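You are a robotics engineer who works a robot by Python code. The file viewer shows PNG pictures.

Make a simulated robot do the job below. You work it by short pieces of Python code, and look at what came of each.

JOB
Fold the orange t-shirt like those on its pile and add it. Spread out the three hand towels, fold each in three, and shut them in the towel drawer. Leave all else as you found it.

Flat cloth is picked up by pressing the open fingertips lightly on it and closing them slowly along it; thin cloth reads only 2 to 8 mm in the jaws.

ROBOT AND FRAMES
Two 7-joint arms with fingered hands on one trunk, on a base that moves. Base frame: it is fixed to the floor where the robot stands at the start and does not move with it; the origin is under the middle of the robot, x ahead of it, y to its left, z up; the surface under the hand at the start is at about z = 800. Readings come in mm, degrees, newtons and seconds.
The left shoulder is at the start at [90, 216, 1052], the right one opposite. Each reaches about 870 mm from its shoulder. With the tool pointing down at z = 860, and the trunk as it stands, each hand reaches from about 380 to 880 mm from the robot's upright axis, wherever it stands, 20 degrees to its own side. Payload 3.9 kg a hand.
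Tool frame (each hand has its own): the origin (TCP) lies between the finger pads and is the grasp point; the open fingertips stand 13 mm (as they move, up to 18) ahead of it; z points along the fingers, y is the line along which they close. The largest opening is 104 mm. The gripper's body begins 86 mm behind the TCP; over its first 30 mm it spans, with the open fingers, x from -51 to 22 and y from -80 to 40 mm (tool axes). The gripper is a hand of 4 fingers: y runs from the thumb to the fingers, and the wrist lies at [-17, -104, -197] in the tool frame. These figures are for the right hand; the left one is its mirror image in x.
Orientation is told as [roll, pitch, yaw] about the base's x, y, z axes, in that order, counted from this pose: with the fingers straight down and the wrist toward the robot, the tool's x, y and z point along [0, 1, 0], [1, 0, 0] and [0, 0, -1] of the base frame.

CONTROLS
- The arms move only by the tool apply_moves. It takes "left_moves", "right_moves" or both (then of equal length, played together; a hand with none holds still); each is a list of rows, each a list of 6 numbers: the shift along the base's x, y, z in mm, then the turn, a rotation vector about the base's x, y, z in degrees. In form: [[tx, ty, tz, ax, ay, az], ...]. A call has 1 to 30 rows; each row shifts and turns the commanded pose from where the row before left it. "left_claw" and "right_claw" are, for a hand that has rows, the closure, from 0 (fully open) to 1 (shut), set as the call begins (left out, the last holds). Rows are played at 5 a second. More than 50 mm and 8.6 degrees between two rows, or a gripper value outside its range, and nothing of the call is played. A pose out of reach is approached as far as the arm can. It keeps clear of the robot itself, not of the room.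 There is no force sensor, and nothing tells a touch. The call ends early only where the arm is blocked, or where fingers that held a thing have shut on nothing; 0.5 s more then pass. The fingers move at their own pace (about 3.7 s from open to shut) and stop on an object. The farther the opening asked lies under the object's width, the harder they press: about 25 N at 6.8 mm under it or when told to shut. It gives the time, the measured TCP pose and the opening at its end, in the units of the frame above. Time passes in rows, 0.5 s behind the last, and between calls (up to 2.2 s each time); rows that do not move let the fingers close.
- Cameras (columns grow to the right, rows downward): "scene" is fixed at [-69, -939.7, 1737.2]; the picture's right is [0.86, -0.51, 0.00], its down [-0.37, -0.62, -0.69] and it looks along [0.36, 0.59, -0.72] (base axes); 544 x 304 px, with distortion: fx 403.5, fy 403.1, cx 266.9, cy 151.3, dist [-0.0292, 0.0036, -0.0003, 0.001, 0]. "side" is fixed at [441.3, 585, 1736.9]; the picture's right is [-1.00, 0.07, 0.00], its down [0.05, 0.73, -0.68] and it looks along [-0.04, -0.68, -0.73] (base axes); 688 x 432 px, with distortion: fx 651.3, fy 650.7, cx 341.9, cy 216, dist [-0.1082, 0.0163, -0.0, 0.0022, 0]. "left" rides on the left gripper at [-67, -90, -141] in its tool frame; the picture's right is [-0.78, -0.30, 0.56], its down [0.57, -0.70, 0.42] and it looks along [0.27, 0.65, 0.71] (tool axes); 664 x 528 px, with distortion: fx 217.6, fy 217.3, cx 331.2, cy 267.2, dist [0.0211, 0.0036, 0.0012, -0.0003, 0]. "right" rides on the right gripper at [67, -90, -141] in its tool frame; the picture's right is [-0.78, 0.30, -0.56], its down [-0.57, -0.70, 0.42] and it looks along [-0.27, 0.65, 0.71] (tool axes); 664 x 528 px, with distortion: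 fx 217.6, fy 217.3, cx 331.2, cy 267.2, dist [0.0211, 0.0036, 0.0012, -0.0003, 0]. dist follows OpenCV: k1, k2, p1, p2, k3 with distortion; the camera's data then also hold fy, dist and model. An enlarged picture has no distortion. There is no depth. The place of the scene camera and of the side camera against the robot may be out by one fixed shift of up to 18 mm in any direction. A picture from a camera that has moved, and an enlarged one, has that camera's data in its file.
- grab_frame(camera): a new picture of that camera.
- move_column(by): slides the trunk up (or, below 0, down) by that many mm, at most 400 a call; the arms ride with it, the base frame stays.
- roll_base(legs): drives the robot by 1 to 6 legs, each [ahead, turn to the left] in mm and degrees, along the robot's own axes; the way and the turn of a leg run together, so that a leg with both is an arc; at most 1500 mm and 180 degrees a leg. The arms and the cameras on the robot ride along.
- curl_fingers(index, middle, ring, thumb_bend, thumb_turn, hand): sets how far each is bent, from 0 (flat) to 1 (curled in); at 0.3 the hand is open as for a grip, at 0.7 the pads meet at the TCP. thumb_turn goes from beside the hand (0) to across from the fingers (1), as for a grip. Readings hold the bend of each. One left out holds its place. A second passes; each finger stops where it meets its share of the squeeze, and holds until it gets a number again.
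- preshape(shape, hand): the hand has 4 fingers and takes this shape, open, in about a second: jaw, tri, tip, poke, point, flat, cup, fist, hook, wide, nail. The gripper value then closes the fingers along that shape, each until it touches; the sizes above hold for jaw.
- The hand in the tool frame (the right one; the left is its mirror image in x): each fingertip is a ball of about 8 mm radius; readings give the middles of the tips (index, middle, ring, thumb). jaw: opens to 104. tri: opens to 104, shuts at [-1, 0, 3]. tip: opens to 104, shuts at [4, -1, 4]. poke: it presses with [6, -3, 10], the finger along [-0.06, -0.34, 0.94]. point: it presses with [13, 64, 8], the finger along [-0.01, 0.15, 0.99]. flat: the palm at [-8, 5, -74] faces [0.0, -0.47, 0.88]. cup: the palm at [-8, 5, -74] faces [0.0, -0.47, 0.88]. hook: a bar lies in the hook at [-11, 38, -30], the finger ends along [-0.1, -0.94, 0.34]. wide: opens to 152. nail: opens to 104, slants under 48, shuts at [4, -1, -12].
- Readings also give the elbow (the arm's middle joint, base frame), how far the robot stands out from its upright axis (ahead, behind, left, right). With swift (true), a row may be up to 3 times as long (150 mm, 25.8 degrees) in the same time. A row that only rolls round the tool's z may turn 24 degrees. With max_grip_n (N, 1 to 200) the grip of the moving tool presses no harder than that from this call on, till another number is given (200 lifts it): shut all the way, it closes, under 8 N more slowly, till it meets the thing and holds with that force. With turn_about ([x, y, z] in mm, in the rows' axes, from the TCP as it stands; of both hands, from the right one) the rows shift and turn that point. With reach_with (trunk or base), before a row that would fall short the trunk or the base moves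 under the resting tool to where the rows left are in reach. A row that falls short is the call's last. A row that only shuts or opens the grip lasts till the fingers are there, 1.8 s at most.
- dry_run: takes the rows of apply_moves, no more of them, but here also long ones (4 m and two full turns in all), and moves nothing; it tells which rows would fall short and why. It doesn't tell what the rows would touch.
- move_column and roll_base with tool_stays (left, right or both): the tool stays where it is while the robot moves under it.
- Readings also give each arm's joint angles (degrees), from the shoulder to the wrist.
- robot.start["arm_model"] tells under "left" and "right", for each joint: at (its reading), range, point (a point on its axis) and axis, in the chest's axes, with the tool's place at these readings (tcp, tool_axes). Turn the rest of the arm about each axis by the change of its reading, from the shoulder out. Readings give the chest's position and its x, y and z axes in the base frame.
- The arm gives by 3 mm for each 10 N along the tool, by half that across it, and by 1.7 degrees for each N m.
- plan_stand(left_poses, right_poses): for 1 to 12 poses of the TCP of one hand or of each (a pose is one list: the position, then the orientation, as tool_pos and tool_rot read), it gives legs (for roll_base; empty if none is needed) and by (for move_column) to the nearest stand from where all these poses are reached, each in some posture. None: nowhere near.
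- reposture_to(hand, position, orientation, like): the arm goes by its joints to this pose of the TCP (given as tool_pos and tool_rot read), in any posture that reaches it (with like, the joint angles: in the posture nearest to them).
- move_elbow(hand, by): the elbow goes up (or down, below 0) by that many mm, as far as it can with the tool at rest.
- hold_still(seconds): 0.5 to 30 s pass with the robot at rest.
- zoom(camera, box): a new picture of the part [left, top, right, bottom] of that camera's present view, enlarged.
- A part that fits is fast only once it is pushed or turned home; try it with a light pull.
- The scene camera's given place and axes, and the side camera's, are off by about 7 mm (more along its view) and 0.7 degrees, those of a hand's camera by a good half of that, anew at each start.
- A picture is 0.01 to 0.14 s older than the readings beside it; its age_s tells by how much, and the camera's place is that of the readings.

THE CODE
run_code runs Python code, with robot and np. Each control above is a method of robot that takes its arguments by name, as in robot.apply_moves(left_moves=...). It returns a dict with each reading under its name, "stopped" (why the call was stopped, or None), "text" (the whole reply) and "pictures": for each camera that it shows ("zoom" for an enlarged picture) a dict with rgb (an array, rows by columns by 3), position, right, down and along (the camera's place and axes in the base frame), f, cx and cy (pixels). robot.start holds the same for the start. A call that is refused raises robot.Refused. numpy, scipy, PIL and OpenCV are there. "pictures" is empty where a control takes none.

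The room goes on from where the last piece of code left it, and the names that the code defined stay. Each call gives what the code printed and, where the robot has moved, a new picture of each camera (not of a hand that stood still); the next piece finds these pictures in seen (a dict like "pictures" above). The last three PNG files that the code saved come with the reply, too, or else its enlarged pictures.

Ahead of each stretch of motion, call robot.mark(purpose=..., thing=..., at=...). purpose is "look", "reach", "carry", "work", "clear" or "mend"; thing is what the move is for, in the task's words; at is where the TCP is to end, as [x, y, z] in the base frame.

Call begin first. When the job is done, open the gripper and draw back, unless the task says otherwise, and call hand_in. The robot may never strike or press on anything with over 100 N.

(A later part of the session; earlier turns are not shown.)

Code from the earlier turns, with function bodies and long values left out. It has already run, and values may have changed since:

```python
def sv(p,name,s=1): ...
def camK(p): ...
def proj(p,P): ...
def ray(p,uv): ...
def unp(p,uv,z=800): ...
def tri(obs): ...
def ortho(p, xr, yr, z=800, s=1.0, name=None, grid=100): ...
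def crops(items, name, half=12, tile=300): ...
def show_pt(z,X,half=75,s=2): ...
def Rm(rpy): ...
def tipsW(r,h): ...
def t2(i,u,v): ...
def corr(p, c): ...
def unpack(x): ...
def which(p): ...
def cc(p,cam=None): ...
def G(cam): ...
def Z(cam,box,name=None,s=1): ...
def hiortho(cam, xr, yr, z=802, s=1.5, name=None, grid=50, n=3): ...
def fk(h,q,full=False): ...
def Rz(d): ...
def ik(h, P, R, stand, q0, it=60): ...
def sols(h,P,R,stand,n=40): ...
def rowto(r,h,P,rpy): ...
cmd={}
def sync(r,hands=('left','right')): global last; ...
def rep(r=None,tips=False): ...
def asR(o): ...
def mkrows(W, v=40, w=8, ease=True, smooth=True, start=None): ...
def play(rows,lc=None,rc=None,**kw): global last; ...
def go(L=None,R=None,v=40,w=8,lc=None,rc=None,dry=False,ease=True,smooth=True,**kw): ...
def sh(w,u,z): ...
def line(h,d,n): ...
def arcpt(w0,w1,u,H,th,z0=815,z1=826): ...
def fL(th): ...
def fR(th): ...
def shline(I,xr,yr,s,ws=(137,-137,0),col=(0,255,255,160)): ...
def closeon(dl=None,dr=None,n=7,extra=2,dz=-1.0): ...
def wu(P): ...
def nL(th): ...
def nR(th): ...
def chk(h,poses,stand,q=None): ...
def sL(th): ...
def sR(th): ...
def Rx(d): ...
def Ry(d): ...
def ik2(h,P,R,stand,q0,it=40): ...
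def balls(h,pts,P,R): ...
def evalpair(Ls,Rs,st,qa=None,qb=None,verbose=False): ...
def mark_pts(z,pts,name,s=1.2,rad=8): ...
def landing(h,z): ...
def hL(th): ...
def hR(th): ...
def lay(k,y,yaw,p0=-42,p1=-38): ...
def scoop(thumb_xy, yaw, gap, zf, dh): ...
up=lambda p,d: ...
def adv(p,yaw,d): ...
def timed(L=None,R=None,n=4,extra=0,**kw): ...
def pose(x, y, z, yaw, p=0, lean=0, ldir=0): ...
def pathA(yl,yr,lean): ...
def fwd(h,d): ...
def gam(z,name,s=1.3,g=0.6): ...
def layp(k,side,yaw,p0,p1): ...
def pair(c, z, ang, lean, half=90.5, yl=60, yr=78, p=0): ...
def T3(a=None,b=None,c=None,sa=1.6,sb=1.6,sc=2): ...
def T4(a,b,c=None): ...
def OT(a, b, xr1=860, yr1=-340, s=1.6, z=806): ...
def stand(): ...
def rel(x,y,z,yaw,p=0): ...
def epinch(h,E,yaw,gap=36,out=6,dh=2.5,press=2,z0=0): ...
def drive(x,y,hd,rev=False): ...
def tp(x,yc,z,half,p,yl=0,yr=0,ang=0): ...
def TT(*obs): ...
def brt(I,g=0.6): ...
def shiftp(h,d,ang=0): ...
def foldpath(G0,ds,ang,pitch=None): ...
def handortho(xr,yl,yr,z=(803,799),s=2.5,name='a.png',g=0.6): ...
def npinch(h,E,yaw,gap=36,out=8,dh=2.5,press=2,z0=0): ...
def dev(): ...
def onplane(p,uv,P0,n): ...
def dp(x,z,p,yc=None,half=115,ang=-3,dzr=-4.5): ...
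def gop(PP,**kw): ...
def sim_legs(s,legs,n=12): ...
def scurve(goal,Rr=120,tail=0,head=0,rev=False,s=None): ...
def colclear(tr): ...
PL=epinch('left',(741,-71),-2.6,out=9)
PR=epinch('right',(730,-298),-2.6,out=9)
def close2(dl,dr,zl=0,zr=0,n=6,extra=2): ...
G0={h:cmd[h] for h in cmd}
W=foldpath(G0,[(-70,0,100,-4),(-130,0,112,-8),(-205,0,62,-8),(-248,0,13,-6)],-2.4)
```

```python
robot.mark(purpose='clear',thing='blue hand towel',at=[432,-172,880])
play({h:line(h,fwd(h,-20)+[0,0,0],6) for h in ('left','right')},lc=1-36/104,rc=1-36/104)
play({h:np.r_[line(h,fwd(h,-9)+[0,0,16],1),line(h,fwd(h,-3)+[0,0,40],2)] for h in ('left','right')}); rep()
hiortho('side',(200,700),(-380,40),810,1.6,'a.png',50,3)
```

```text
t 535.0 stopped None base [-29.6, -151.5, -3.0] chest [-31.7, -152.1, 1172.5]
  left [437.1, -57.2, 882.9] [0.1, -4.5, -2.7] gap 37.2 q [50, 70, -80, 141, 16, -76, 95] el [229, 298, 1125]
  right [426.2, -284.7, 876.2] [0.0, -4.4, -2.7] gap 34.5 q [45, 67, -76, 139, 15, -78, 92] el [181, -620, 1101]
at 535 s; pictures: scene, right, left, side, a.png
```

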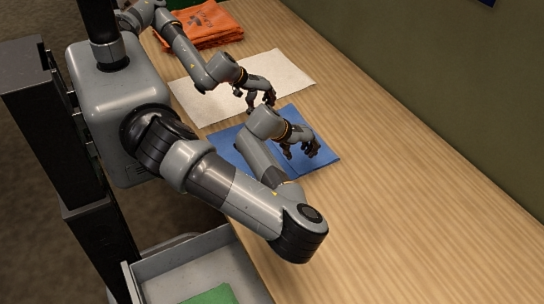

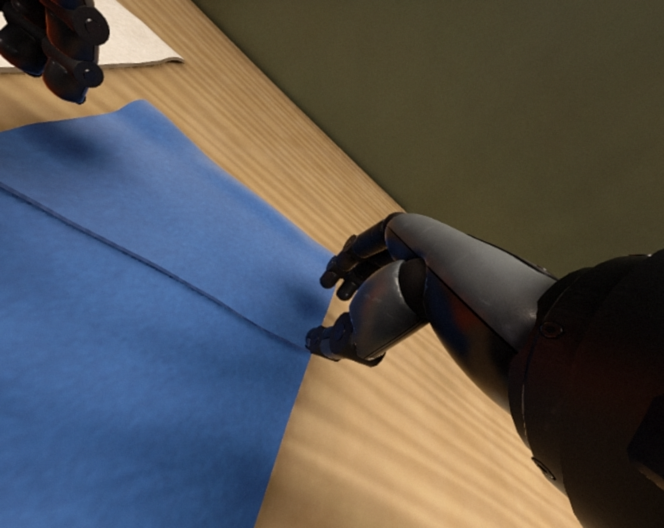

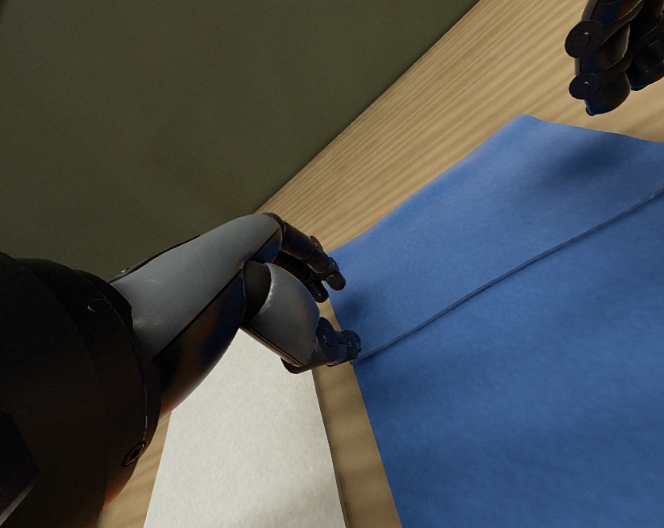

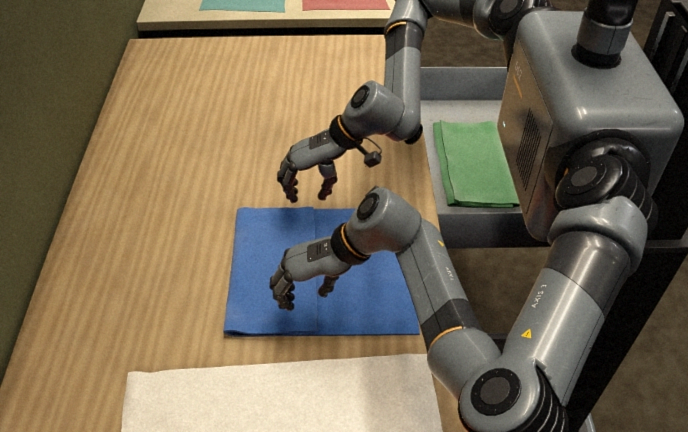

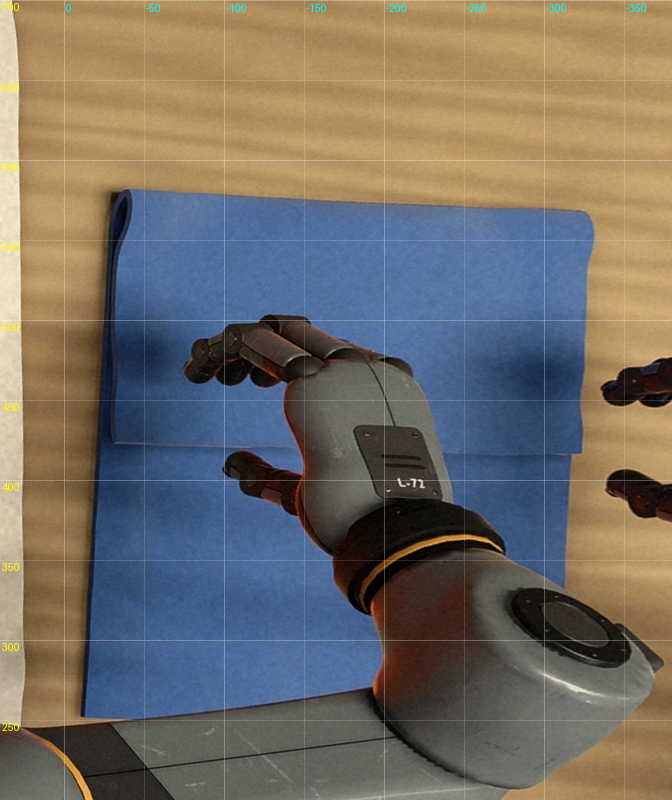

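```python
robot.mark(purpose='reach',thing='blue hand towel: near edge',at=[257,-162,815])
r=robot.roll_base(legs=[[-188,0]]); sync(r); rep()
handortho((160,460),(-200,40),(-380,-140),(807,803))
hiortho('scene',(150,650),(-380,40),806,1.6,'b.png',50,3)
```

```text
t 536.9 stopped None base [-224.8, -142.6, -2.7] chest [-227.0, -142.4, 1172.4]
  left [242.4, -47.7, 883.5] [0.0, -4.6, -2.6] gap 37.2 q [50, 70, -80, 141, 16, -76, 95] el [35, 308, 1125]
  right [231.8, -274.9, 877.0] [0.0, -4.5, -2.6] gap 34.5 q [45, 67, -76, 139, 15, -78, 92] el [-12, -610, 1101]
at 537 s; pictures: scene, right, left, side, a.png, b.png
```

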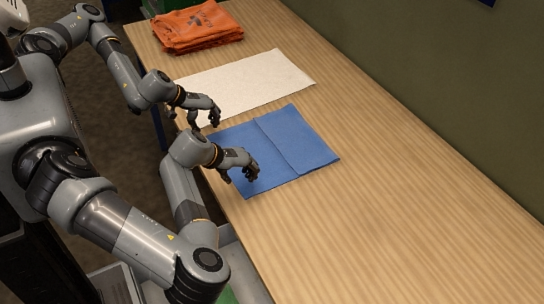

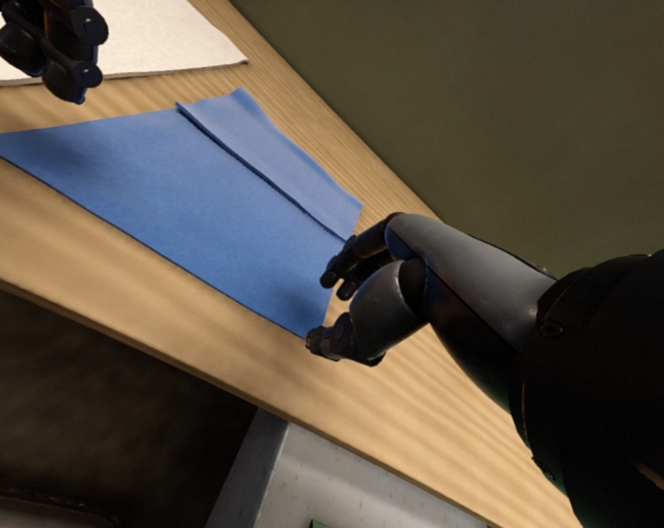

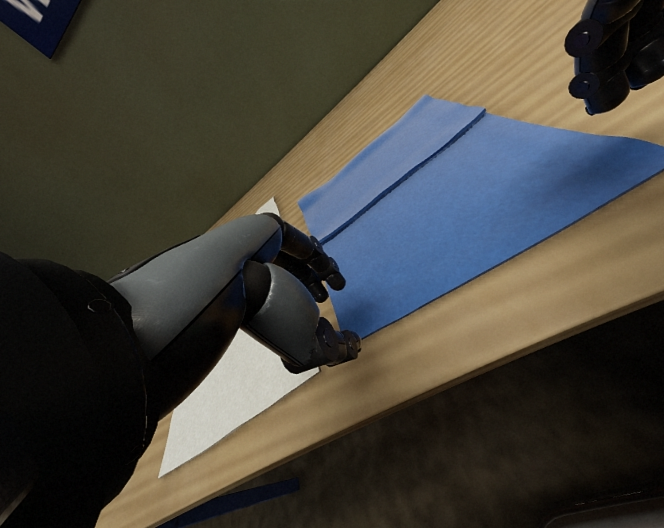

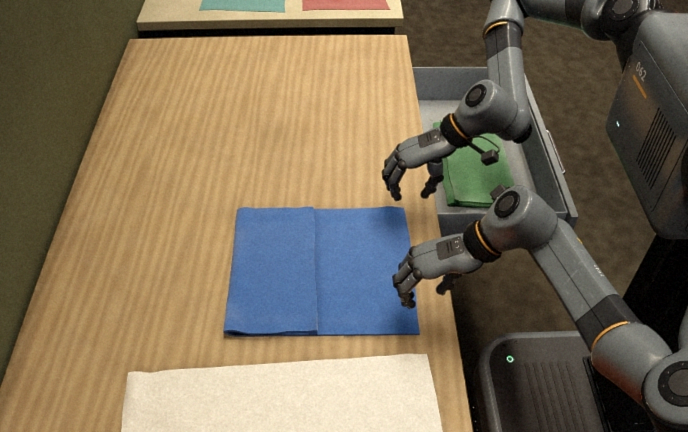

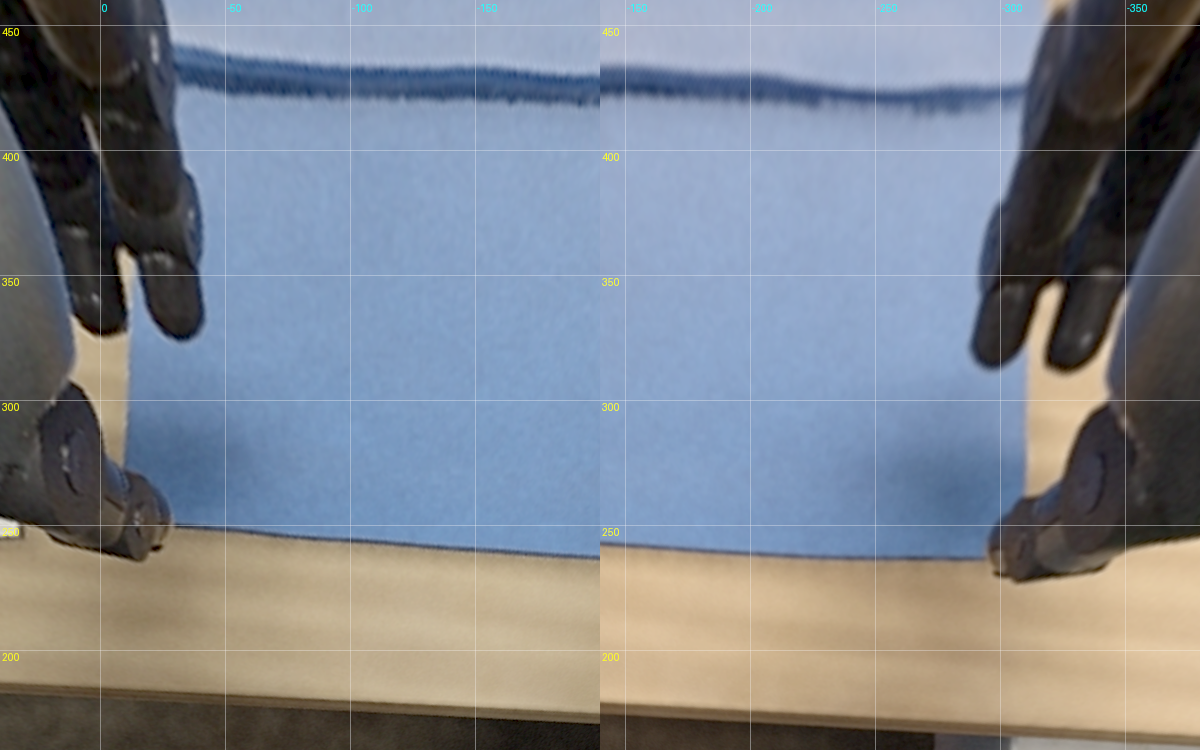

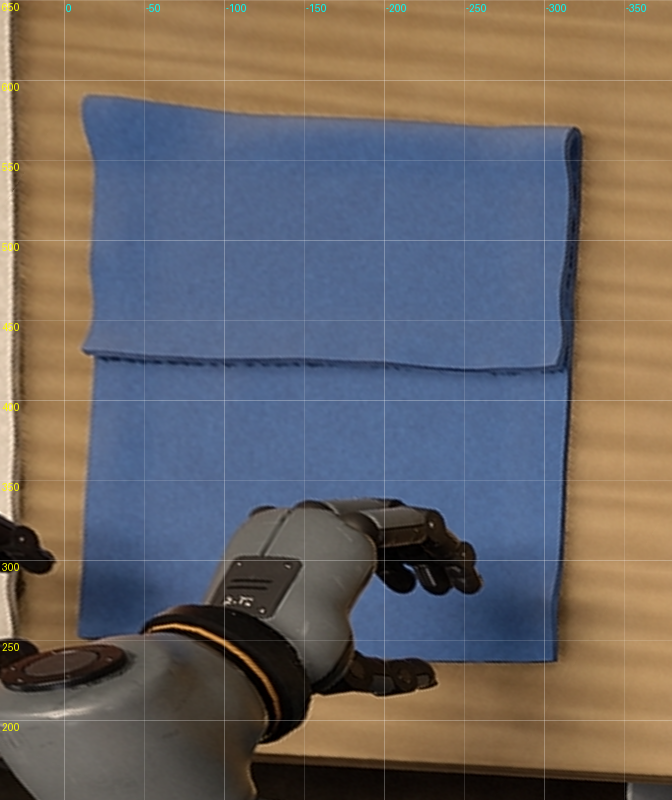

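```python
PL=npinch('left',(249,-45),-2.6,out=10); PR=npinch('right',(236,-274),-2.6,out=10)
go(L=[up(PL,16),PL],R=[up(PR,16),up(PR,-1)],v=20); rep(); dev()
```

```text
t 538.4 stopped None base [-224.8, -142.6, -2.7] chest [-227.1, -142.5, 1173.4]
  left [264.7, -46.2, 817.0] [0.1, -4.2, -2.8] gap 37.5 q [46, 65, -84, 129, 10, -69, 96] el [39, 295, 1095]
  right [252.7, -274.2, 813.2] [0.2, -4.0, -2.5] gap 35.0 q [42, 61, -80, 128, 9, -71, 93] el [-8, -596, 1072]
{'left': array([-0. , -0.5,  2.2]), 'right': array([1. , 0.5, 3.9])}
at 538 s; pictures: scene, right, left, side
```

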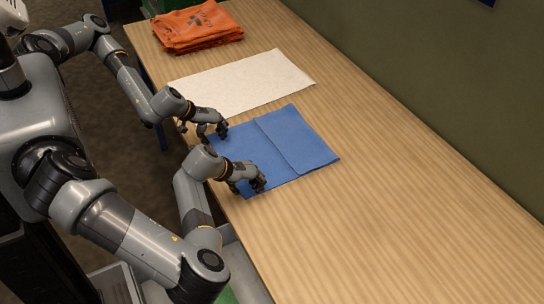

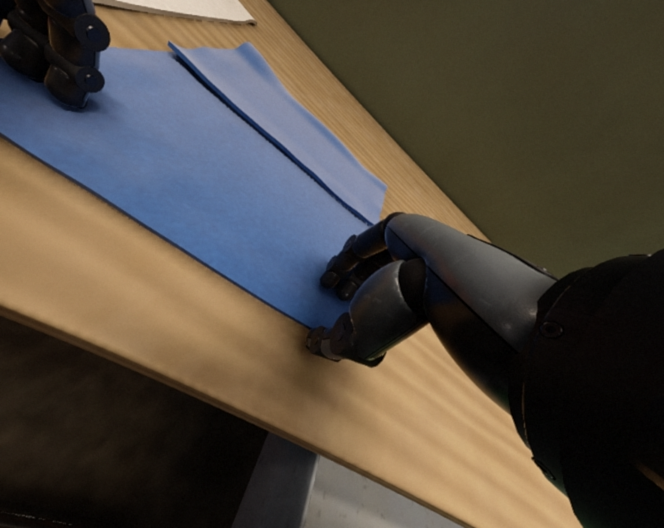

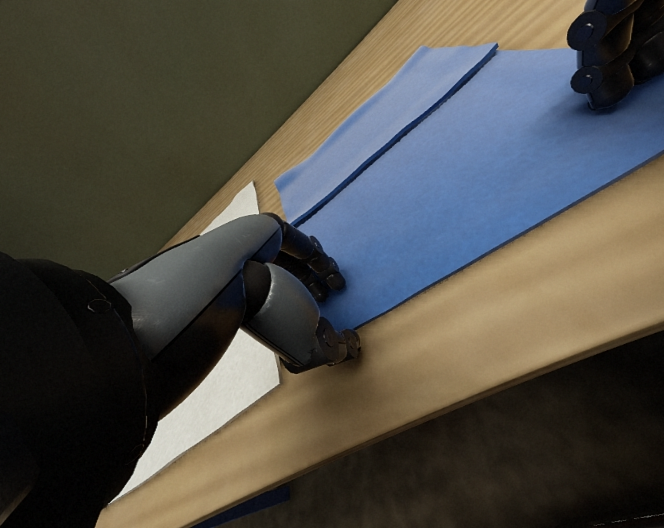

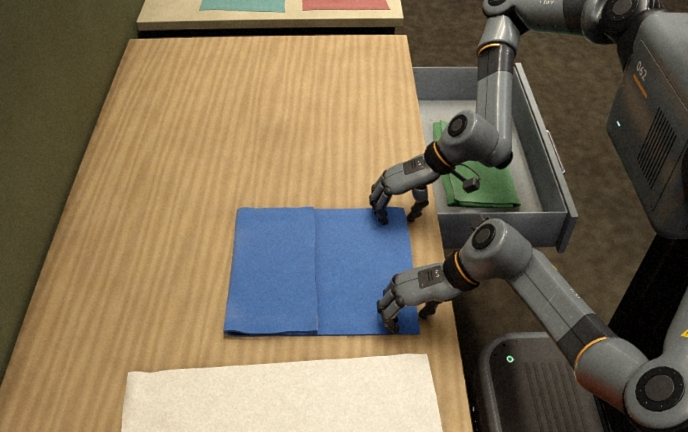

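```python
close2(11,11,-0.5,0.5)
robot.mark(purpose='work',thing='blue hand towel: second fold',at=[522,-172,833])
G0={h:cmd[h] for h in cmd}
W=foldpath(G0,[(22,0,55)],-2.4); go(L=W['left'],R=W['right'],v=22); rep()
hiortho('side',(200,700),(-380,40),808,1.6,'a.png',50,3)
```

```text
t 541.8 stopped None base [-224.8, -142.6, -2.7] chest [-225.6, -142.5, 1172.5]
  left [297.8, -47.6, 868.7] [0.2, -3.9, -2.7] gap 0.0 q [52, 66, -78, 130, 21, -71, 90] el [51, 293, 1118]
  right [285.3, -276.2, 864.4] [0.2, -3.8, -2.7] gap 0.0 q [48, 63, -75, 129, 20, -73, 89] el [9, -596, 1098]
at 542 s; pictures: scene, right, left, side, a.png
```

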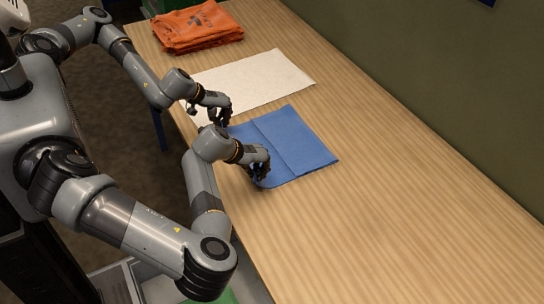

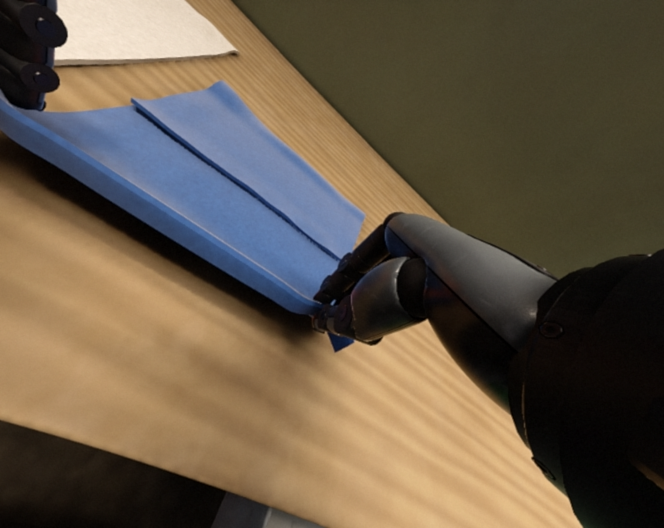

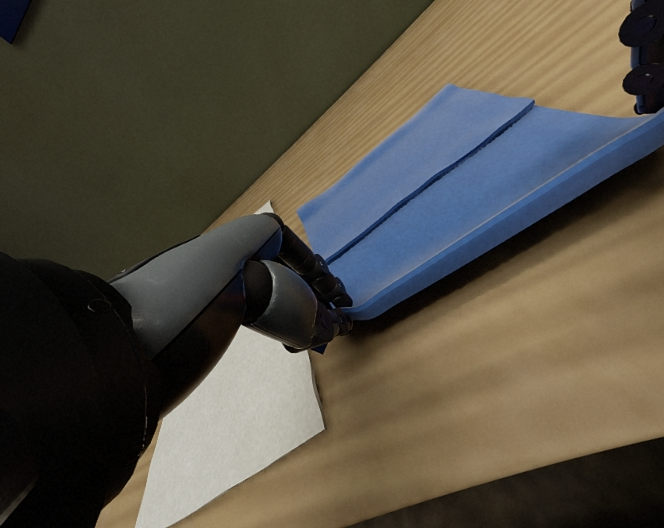

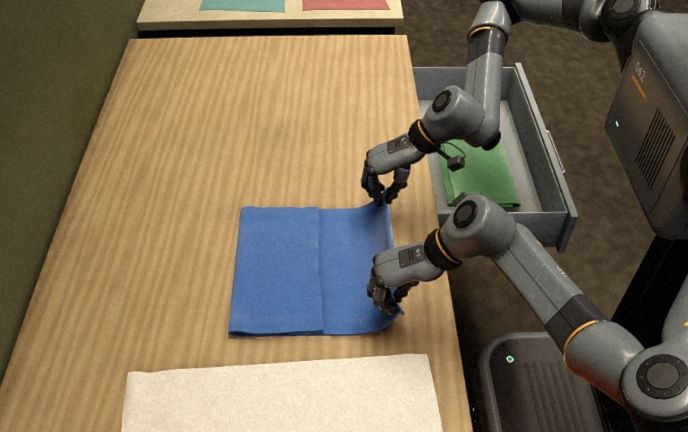

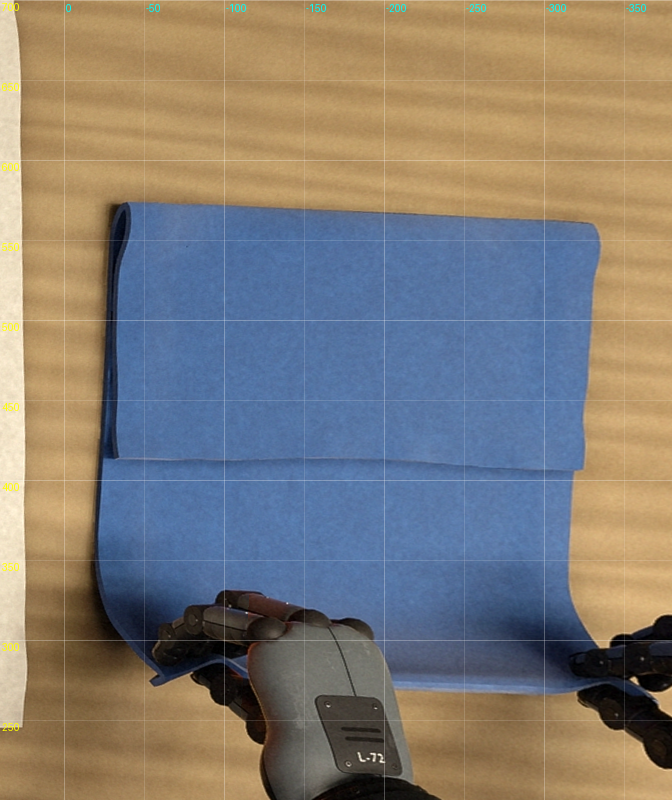

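```python
W=foldpath(G0,[(70,0,100,4),(132,0,116,8),(206,0,72,10),(251,0,21,9)],-2.4)
go(L=W['left'],R=W['right'],v=28,dry=True)
go(L=W['left'],R=W['right'],v=28); rep()
hiortho('side',(300,650),(-380,40),812,1.8,'a.png',50,3)
hiortho('scene',(300,650),(-380,40),812,1.8,'b.png',50,3)
```

```text
12 rows: every row is in reach
left fingertips at the last pose, as now bent (base frame): [[531.0, -65.0, 831.0], [532.0, -47.0, 831.0], [528.0, -28.0, 835.0], [516.0, -56.0, 833.0]]
right fingertips at the last pose, as now bent (base frame): [[520.0, -279.0, 825.0], [518.0, -297.0, 826.0], [513.0, -315.0, 829.0], [503.0, -285.0, 827.0]]
t 544.7 stopped None base [-224.8, -142.6, -2.7] chest [-225.6, -142.6, 1173.5]
  left [526.6, -57.6, 835.4] [-0.1, 5.2, -2.6] gap 0.0 q [68, 34, -76, 63, 55, -53, 54] el [145, 141, 1107]
  right [513.7, -284.9, 830.5] [0.1, 5.1, -2.6] gap 0.0 q [66, 31, -73, 62, 51, -55, 54] el [116, -451, 1095]
at 545 s; pictures: scene, right, left, side, a.png, b.png
```

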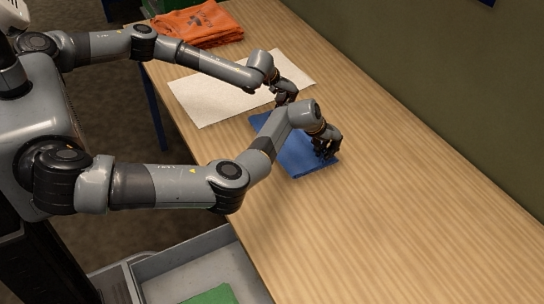

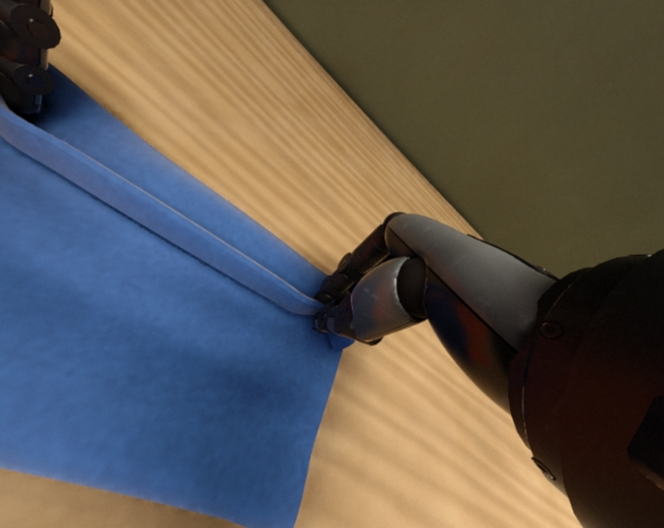

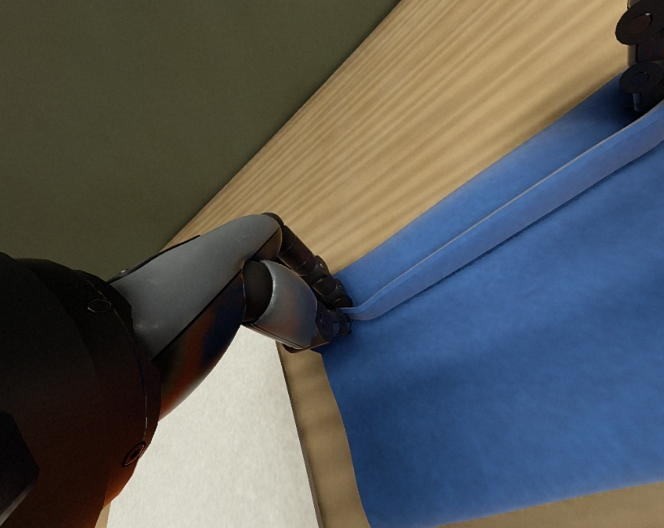

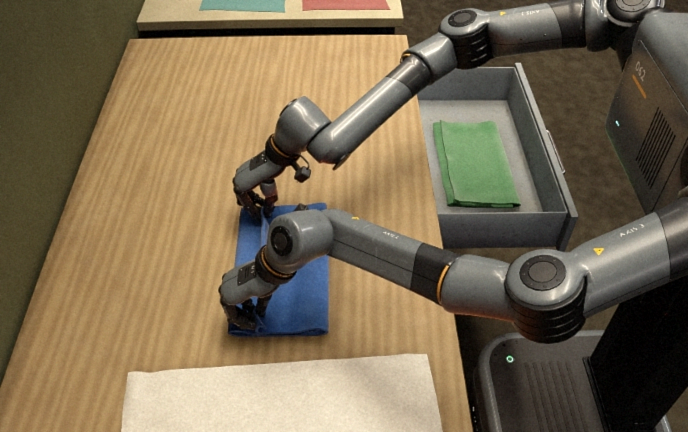

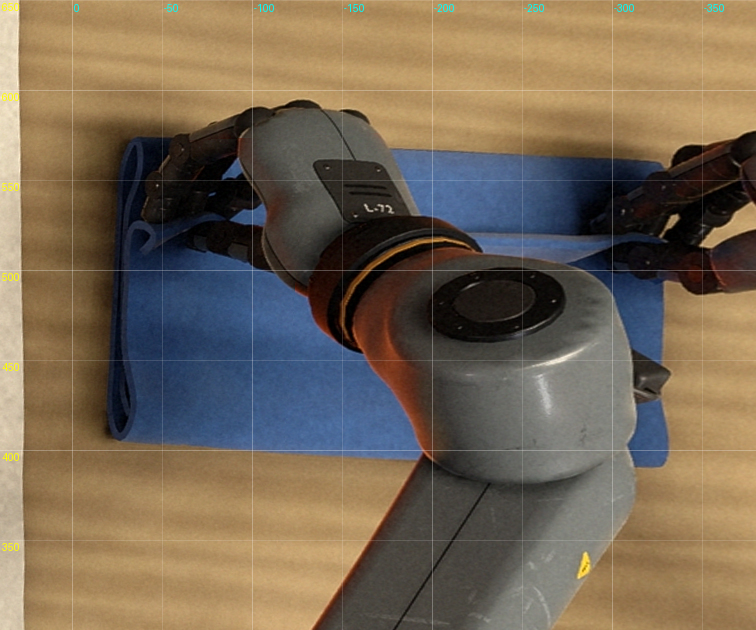

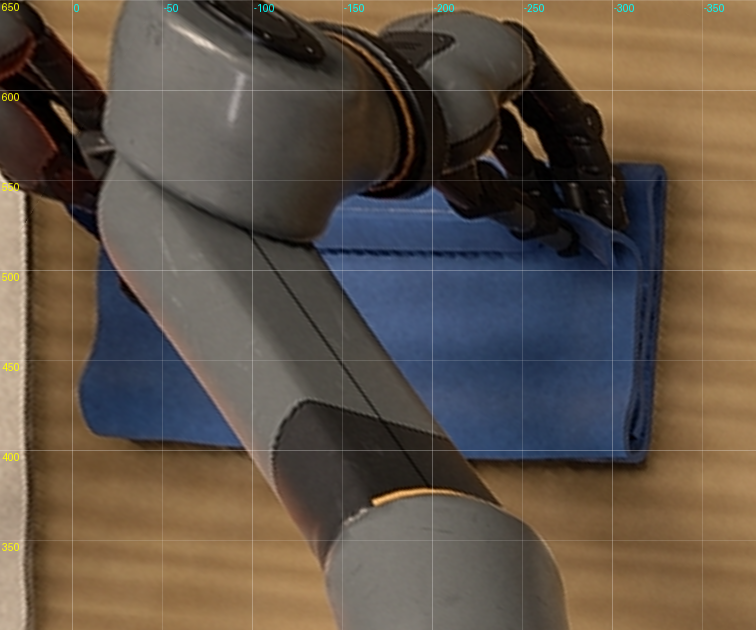

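```python
robot.mark(purpose='clear',thing='blue hand towel',at=[545,-173,875])
play({h:line(h,fwd(h,16)+[0,0,3],6) for h in ('left','right')},lc=1-48/104,rc=1-48/104)
play({h:line(h,fwd(h,8)+[0,0,38],3) for h in ('left','right')}); rep()
hiortho('side',(300,650),(-380,40),812,1.8,'b.png',50,3)
handortho((440,680),(-200,40),(-380,-140),(815,811))
```

```text
t 547.4 stopped None base [-224.8, -142.6, -2.7] chest [-225.5, -142.5, 1173.0]
  left [551.3, -58.2, 875.8] [-0.1, 5.2, -2.7] gap 48.5 q [74, 31, -76, 56, 61, -55, 48] el [155, 121, 1128]
  right [538.2, -286.9, 871.6] [0.0, 5.1, -2.6] gap 46.8 q [71, 28, -70, 55, 56, -57, 48] el [127, -432, 1114]
at 547 s; pictures: scene, right, left, side, b.png, a.png
```

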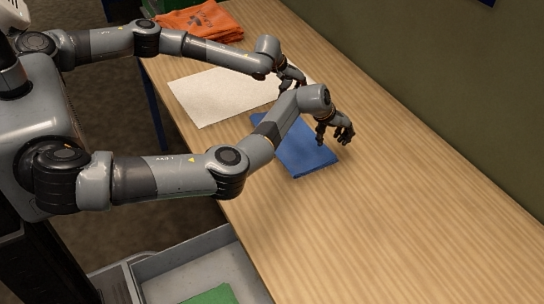

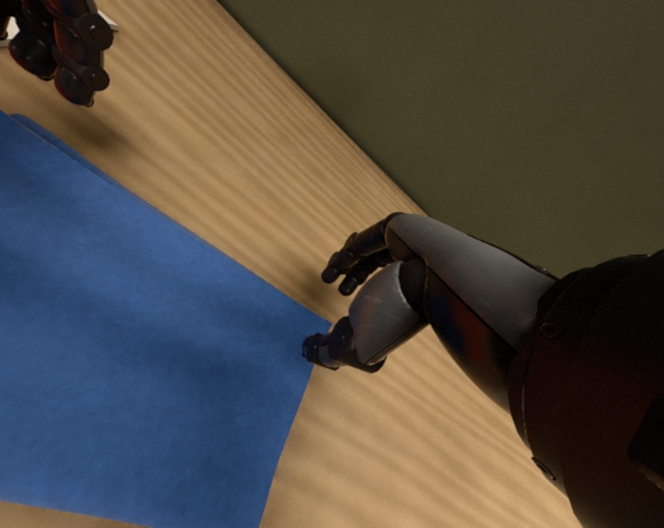

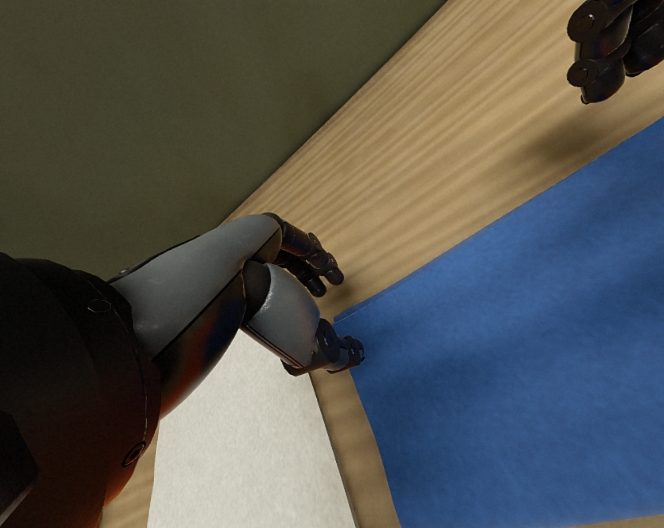

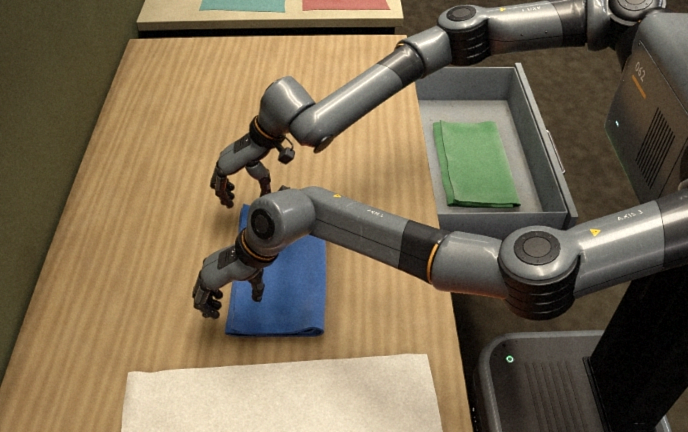

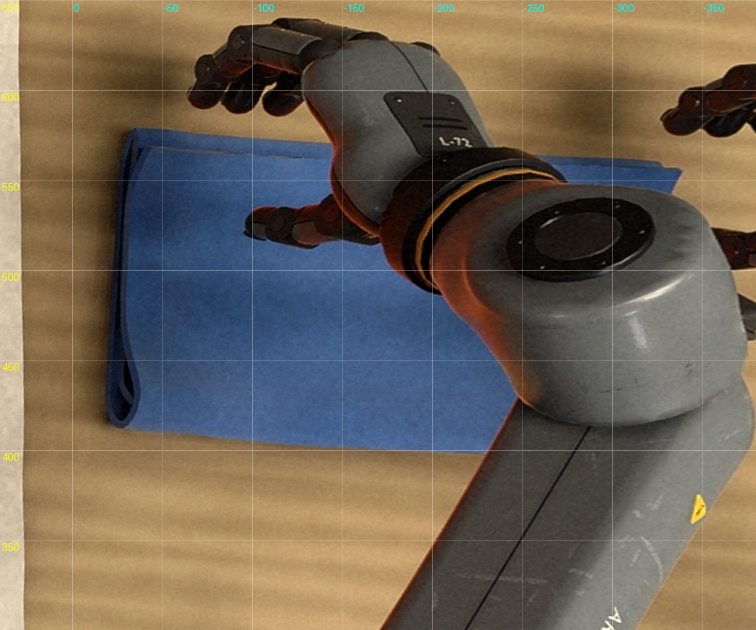

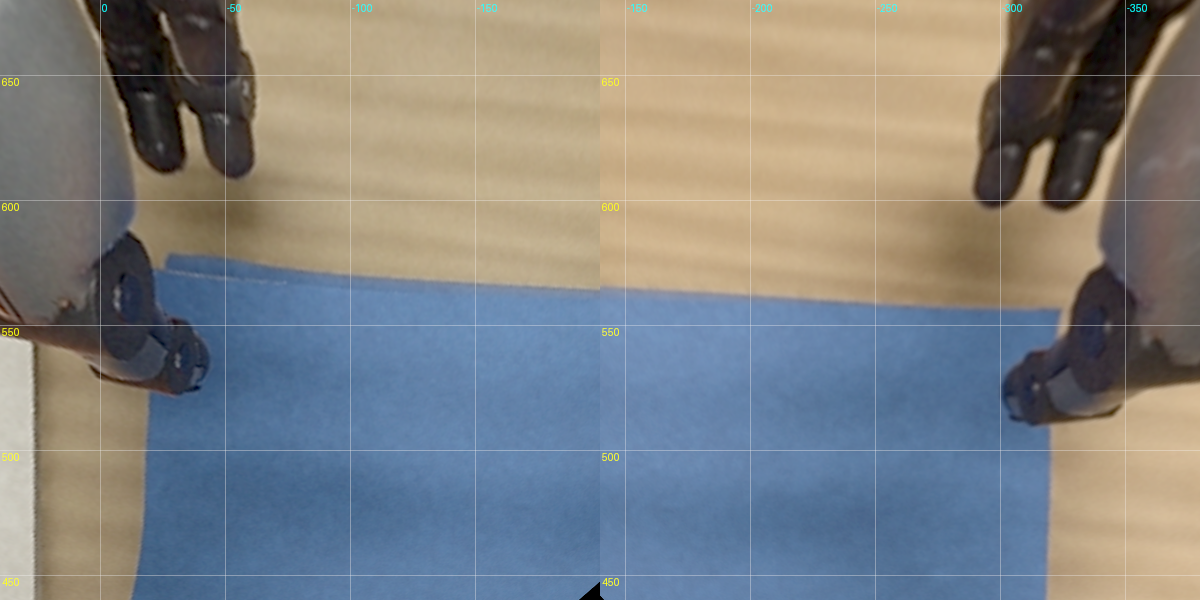

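```python
robot.mark(purpose='reach',thing='folded blue hand towel',at=[547,-173,815])
PL=epinch('left',(577,-59),-3.5,gap=48,out=10,dh=6); PR=epinch('right',(561,-289),-3.5,gap=48,out=10,dh=6)
go(L=[up(PL,22),PL],R=[up(PR,22),up(PR,-1)],v=17); rep(); dev()
Z('side',[190,250,350,350],'a.png')
```

```text
t 548.9 stopped None base [-224.8, -142.6, -2.7] chest [-227.0, -142.6, 1171.9]
  left [555.2, -57.8, 820.8] [-0.1, 4.4, -3.6] gap 48.2 q [70, 25, -77, 46, 60, -48, 45] el [151, 96, 1100]
  right [539.8, -287.5, 814.4] [0.2, 4.5, -3.6] gap 46.8 q [69, 23, -74, 46, 55, -50, 48] el [125, -408, 1091]
{'left': array([ 0. , -0.1,  4.2]), 'right': array([0.6, 0.2, 3.3])}
at 549 s; pictures: scene, right, left, side, a.png
```

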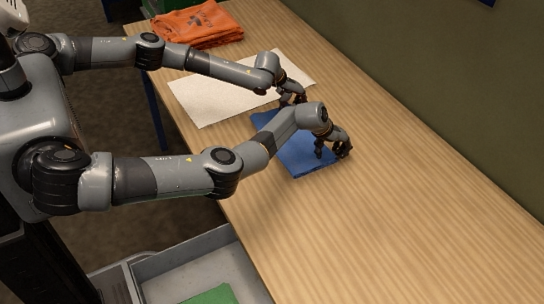

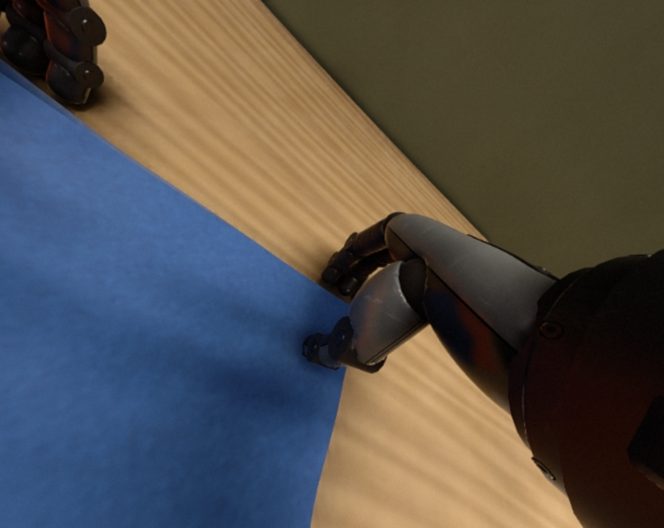

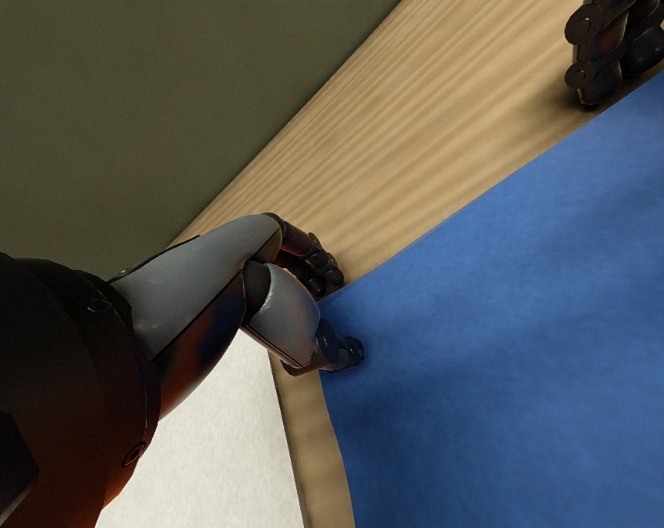

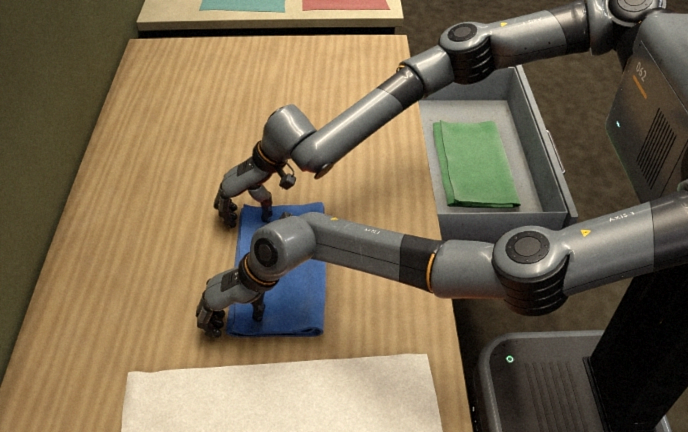

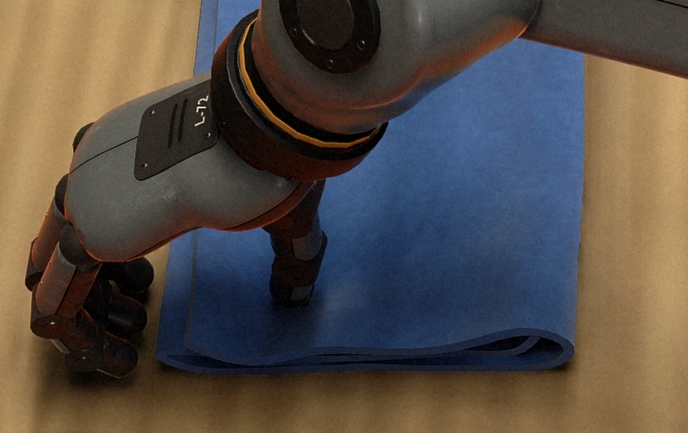

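```python
close2(-17,-17,0,0,n=8); rep()
robot.mark(purpose='carry',thing='folded blue hand towel',at=[55,-590,700])
G0={h:cmd[h] for h in cmd}
W=foldpath(G0,[(-14,0,50,-6)],-3.5)
go(L=W['left'],R=W['right'],v=18); rep()
z=Z('side',[210,265,350,350]); gam(z,'a.png',1.2,0.6)
z=Z('scene',[275,115,365,190]); gam(z,'b.png',1.3,0.6)
```

```text
t 551.4 stopped None base [-224.8, -142.6, -2.7] chest [-228.0, -142.3, 1171.6]
  left [538.1, -58.7, 821.7] [-0.2, 4.2, -3.6] gap 5.8 q [68, 30, -77, 56, 55, -50, 51] el [147, 123, 1099]
  right [523.1, -285.7, 816.3] [0.3, 4.3, -3.6] gap 2.2 q [66, 28, -74, 56, 51, -52, 54] el [118, -435, 1088]
t 552.8 stopped None base [-224.8, -142.6, -2.7] chest [-225.1, -142.6, 1178.4]
  left [525.1, -56.3, 865.7] [0.0, -1.6, -3.4] gap 0.0 q [66, 40, -75, 74, 44, -52, 62] el [136, 172, 1114]
  right [510.1, -285.8, 860.5] [0.1, -1.5, -3.8] gap 0.0 q [64, 37, -72, 73, 41, -56, 63] el [104, -481, 1099]
at 553 s; pictures: scene, right, left, side, a.png, b.png
```

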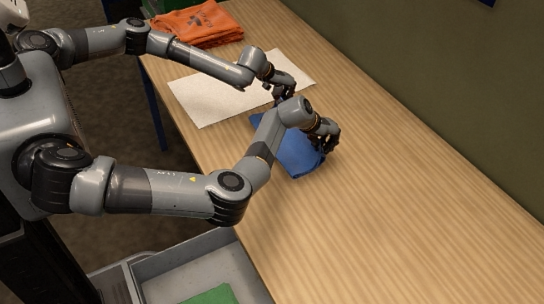

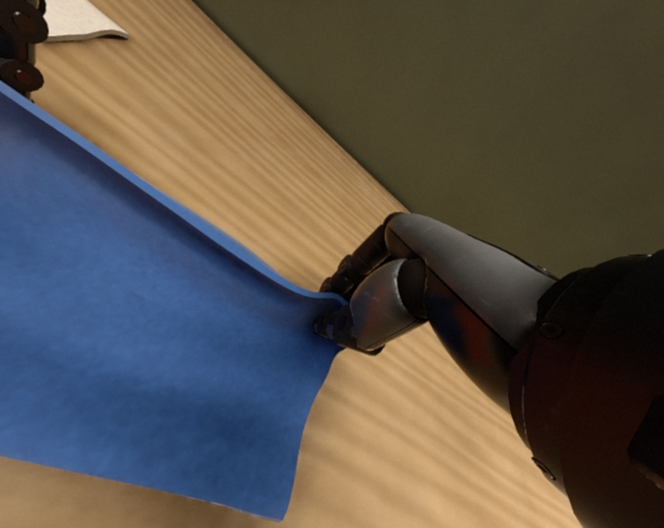

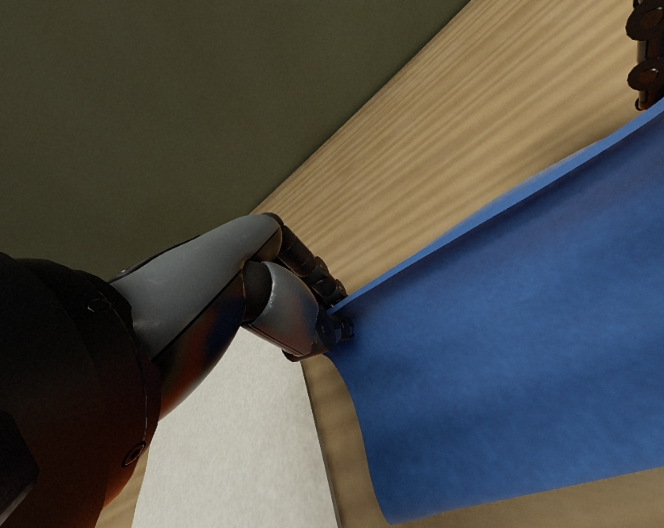

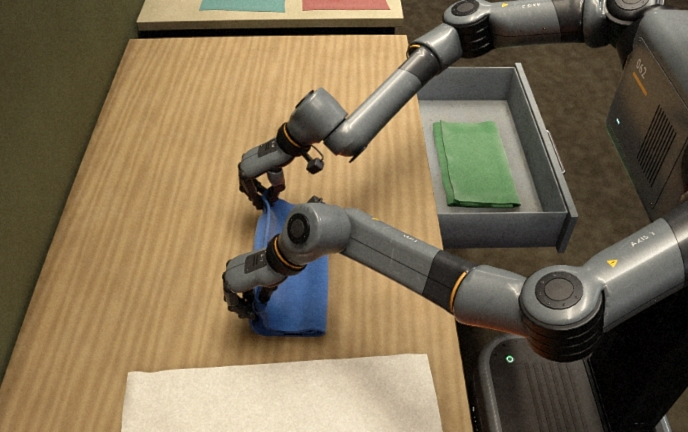

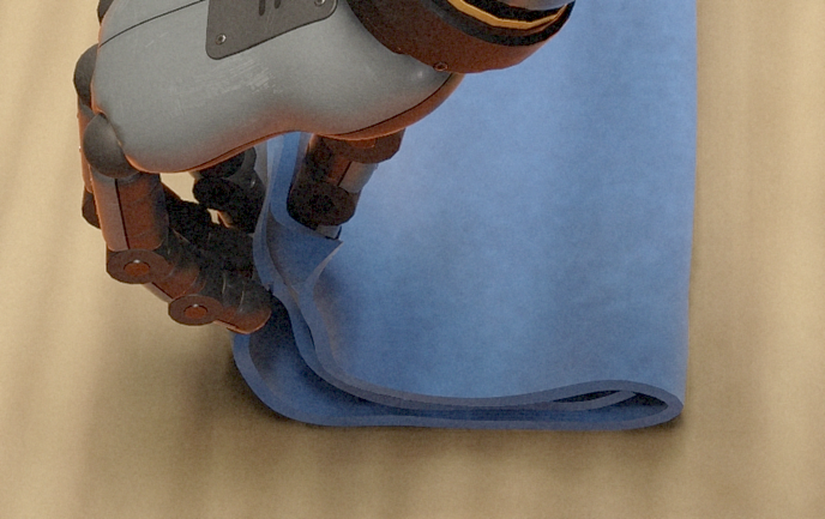

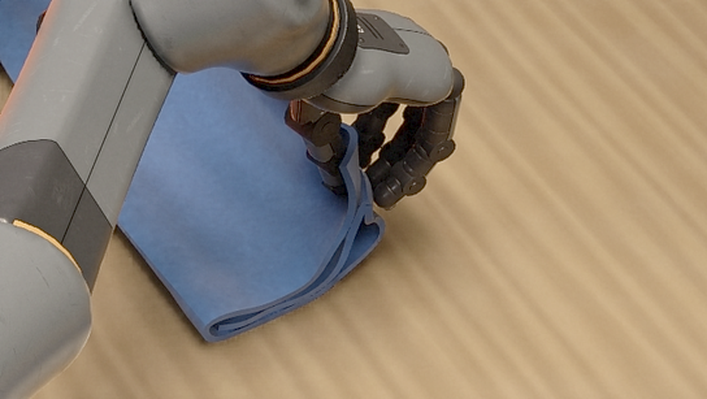

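```python
W=foldpath(G0,[(-55,0,125,-11),(-115,0,188,-14)],-3.5)
go(L=W['left'],R=W['right'],v=28); rep()
legs,c=scurve((-535,-553,-2.3),110,rev=True); tr=sim_legs(stand(),legs); print(legs,c,colclear(tr))
for x,y,h in tr[::4]: print(np.round([x,y,h]),[np.round(np.array([x,y])+Rz(h)[:2,:2]@[690,s_]) for s_ in (170,-170)])
z=Z('side',[250,130,410,320]); gam(z,'a.png',1.2,0.6)
```

```text
t 555.5 stopped None base [-224.8, -142.6, -2.7] chest [-225.0, -142.7, 1178.8]
  left [424.3, -50.0, 1004.0] [0.0, -9.6, -3.4] gap 0.0 q [65, 62, -67, 114, 39, -69, 75] el [91, 264, 1166]
  right [408.8, -280.0, 998.4] [0.0, -9.5, -3.7] gap 0.0 q [63, 58, -64, 114, 36, -73, 76] el [60, -565, 1146]
[[-140.6, 73.3], [-279.8, 0.0], [-139.9, -72.9]] 6.462348535570529e-26 151.31149853258825
[-225. -143.   -3.] [array([472.,  -5.]), array([ 456., -345.])]
[-271. -150.   22.] [array([307., 263.]), array([433., -53.])]
[-309. -176.   46.] [array([ 46., 439.]), array([291., 204.])]
[-334. -216.   71.] [array([-265.,  491.]), array([ 56., 378.])]
[-365. -304.   71.] [array([-296.,  403.]), array([ 25., 291.])]
[-396. -392.   71.] [array([-327.,  315.]), array([ -6., 203.])]
[-427. -480.   71.] [array([-358.,  228.]), array([-37., 115.])]
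[-451. -519.   46.] [array([-97.,  97.]), array([ 149., -138.])]
[-489. -545.   22.] [array([  87., -129.]), array([ 214., -444.])]
[-535. -553.   -2.] [array([ 162., -411.]), array([ 148., -751.])]
at 556 s; pictures: scene, right, left, side, a.png
```

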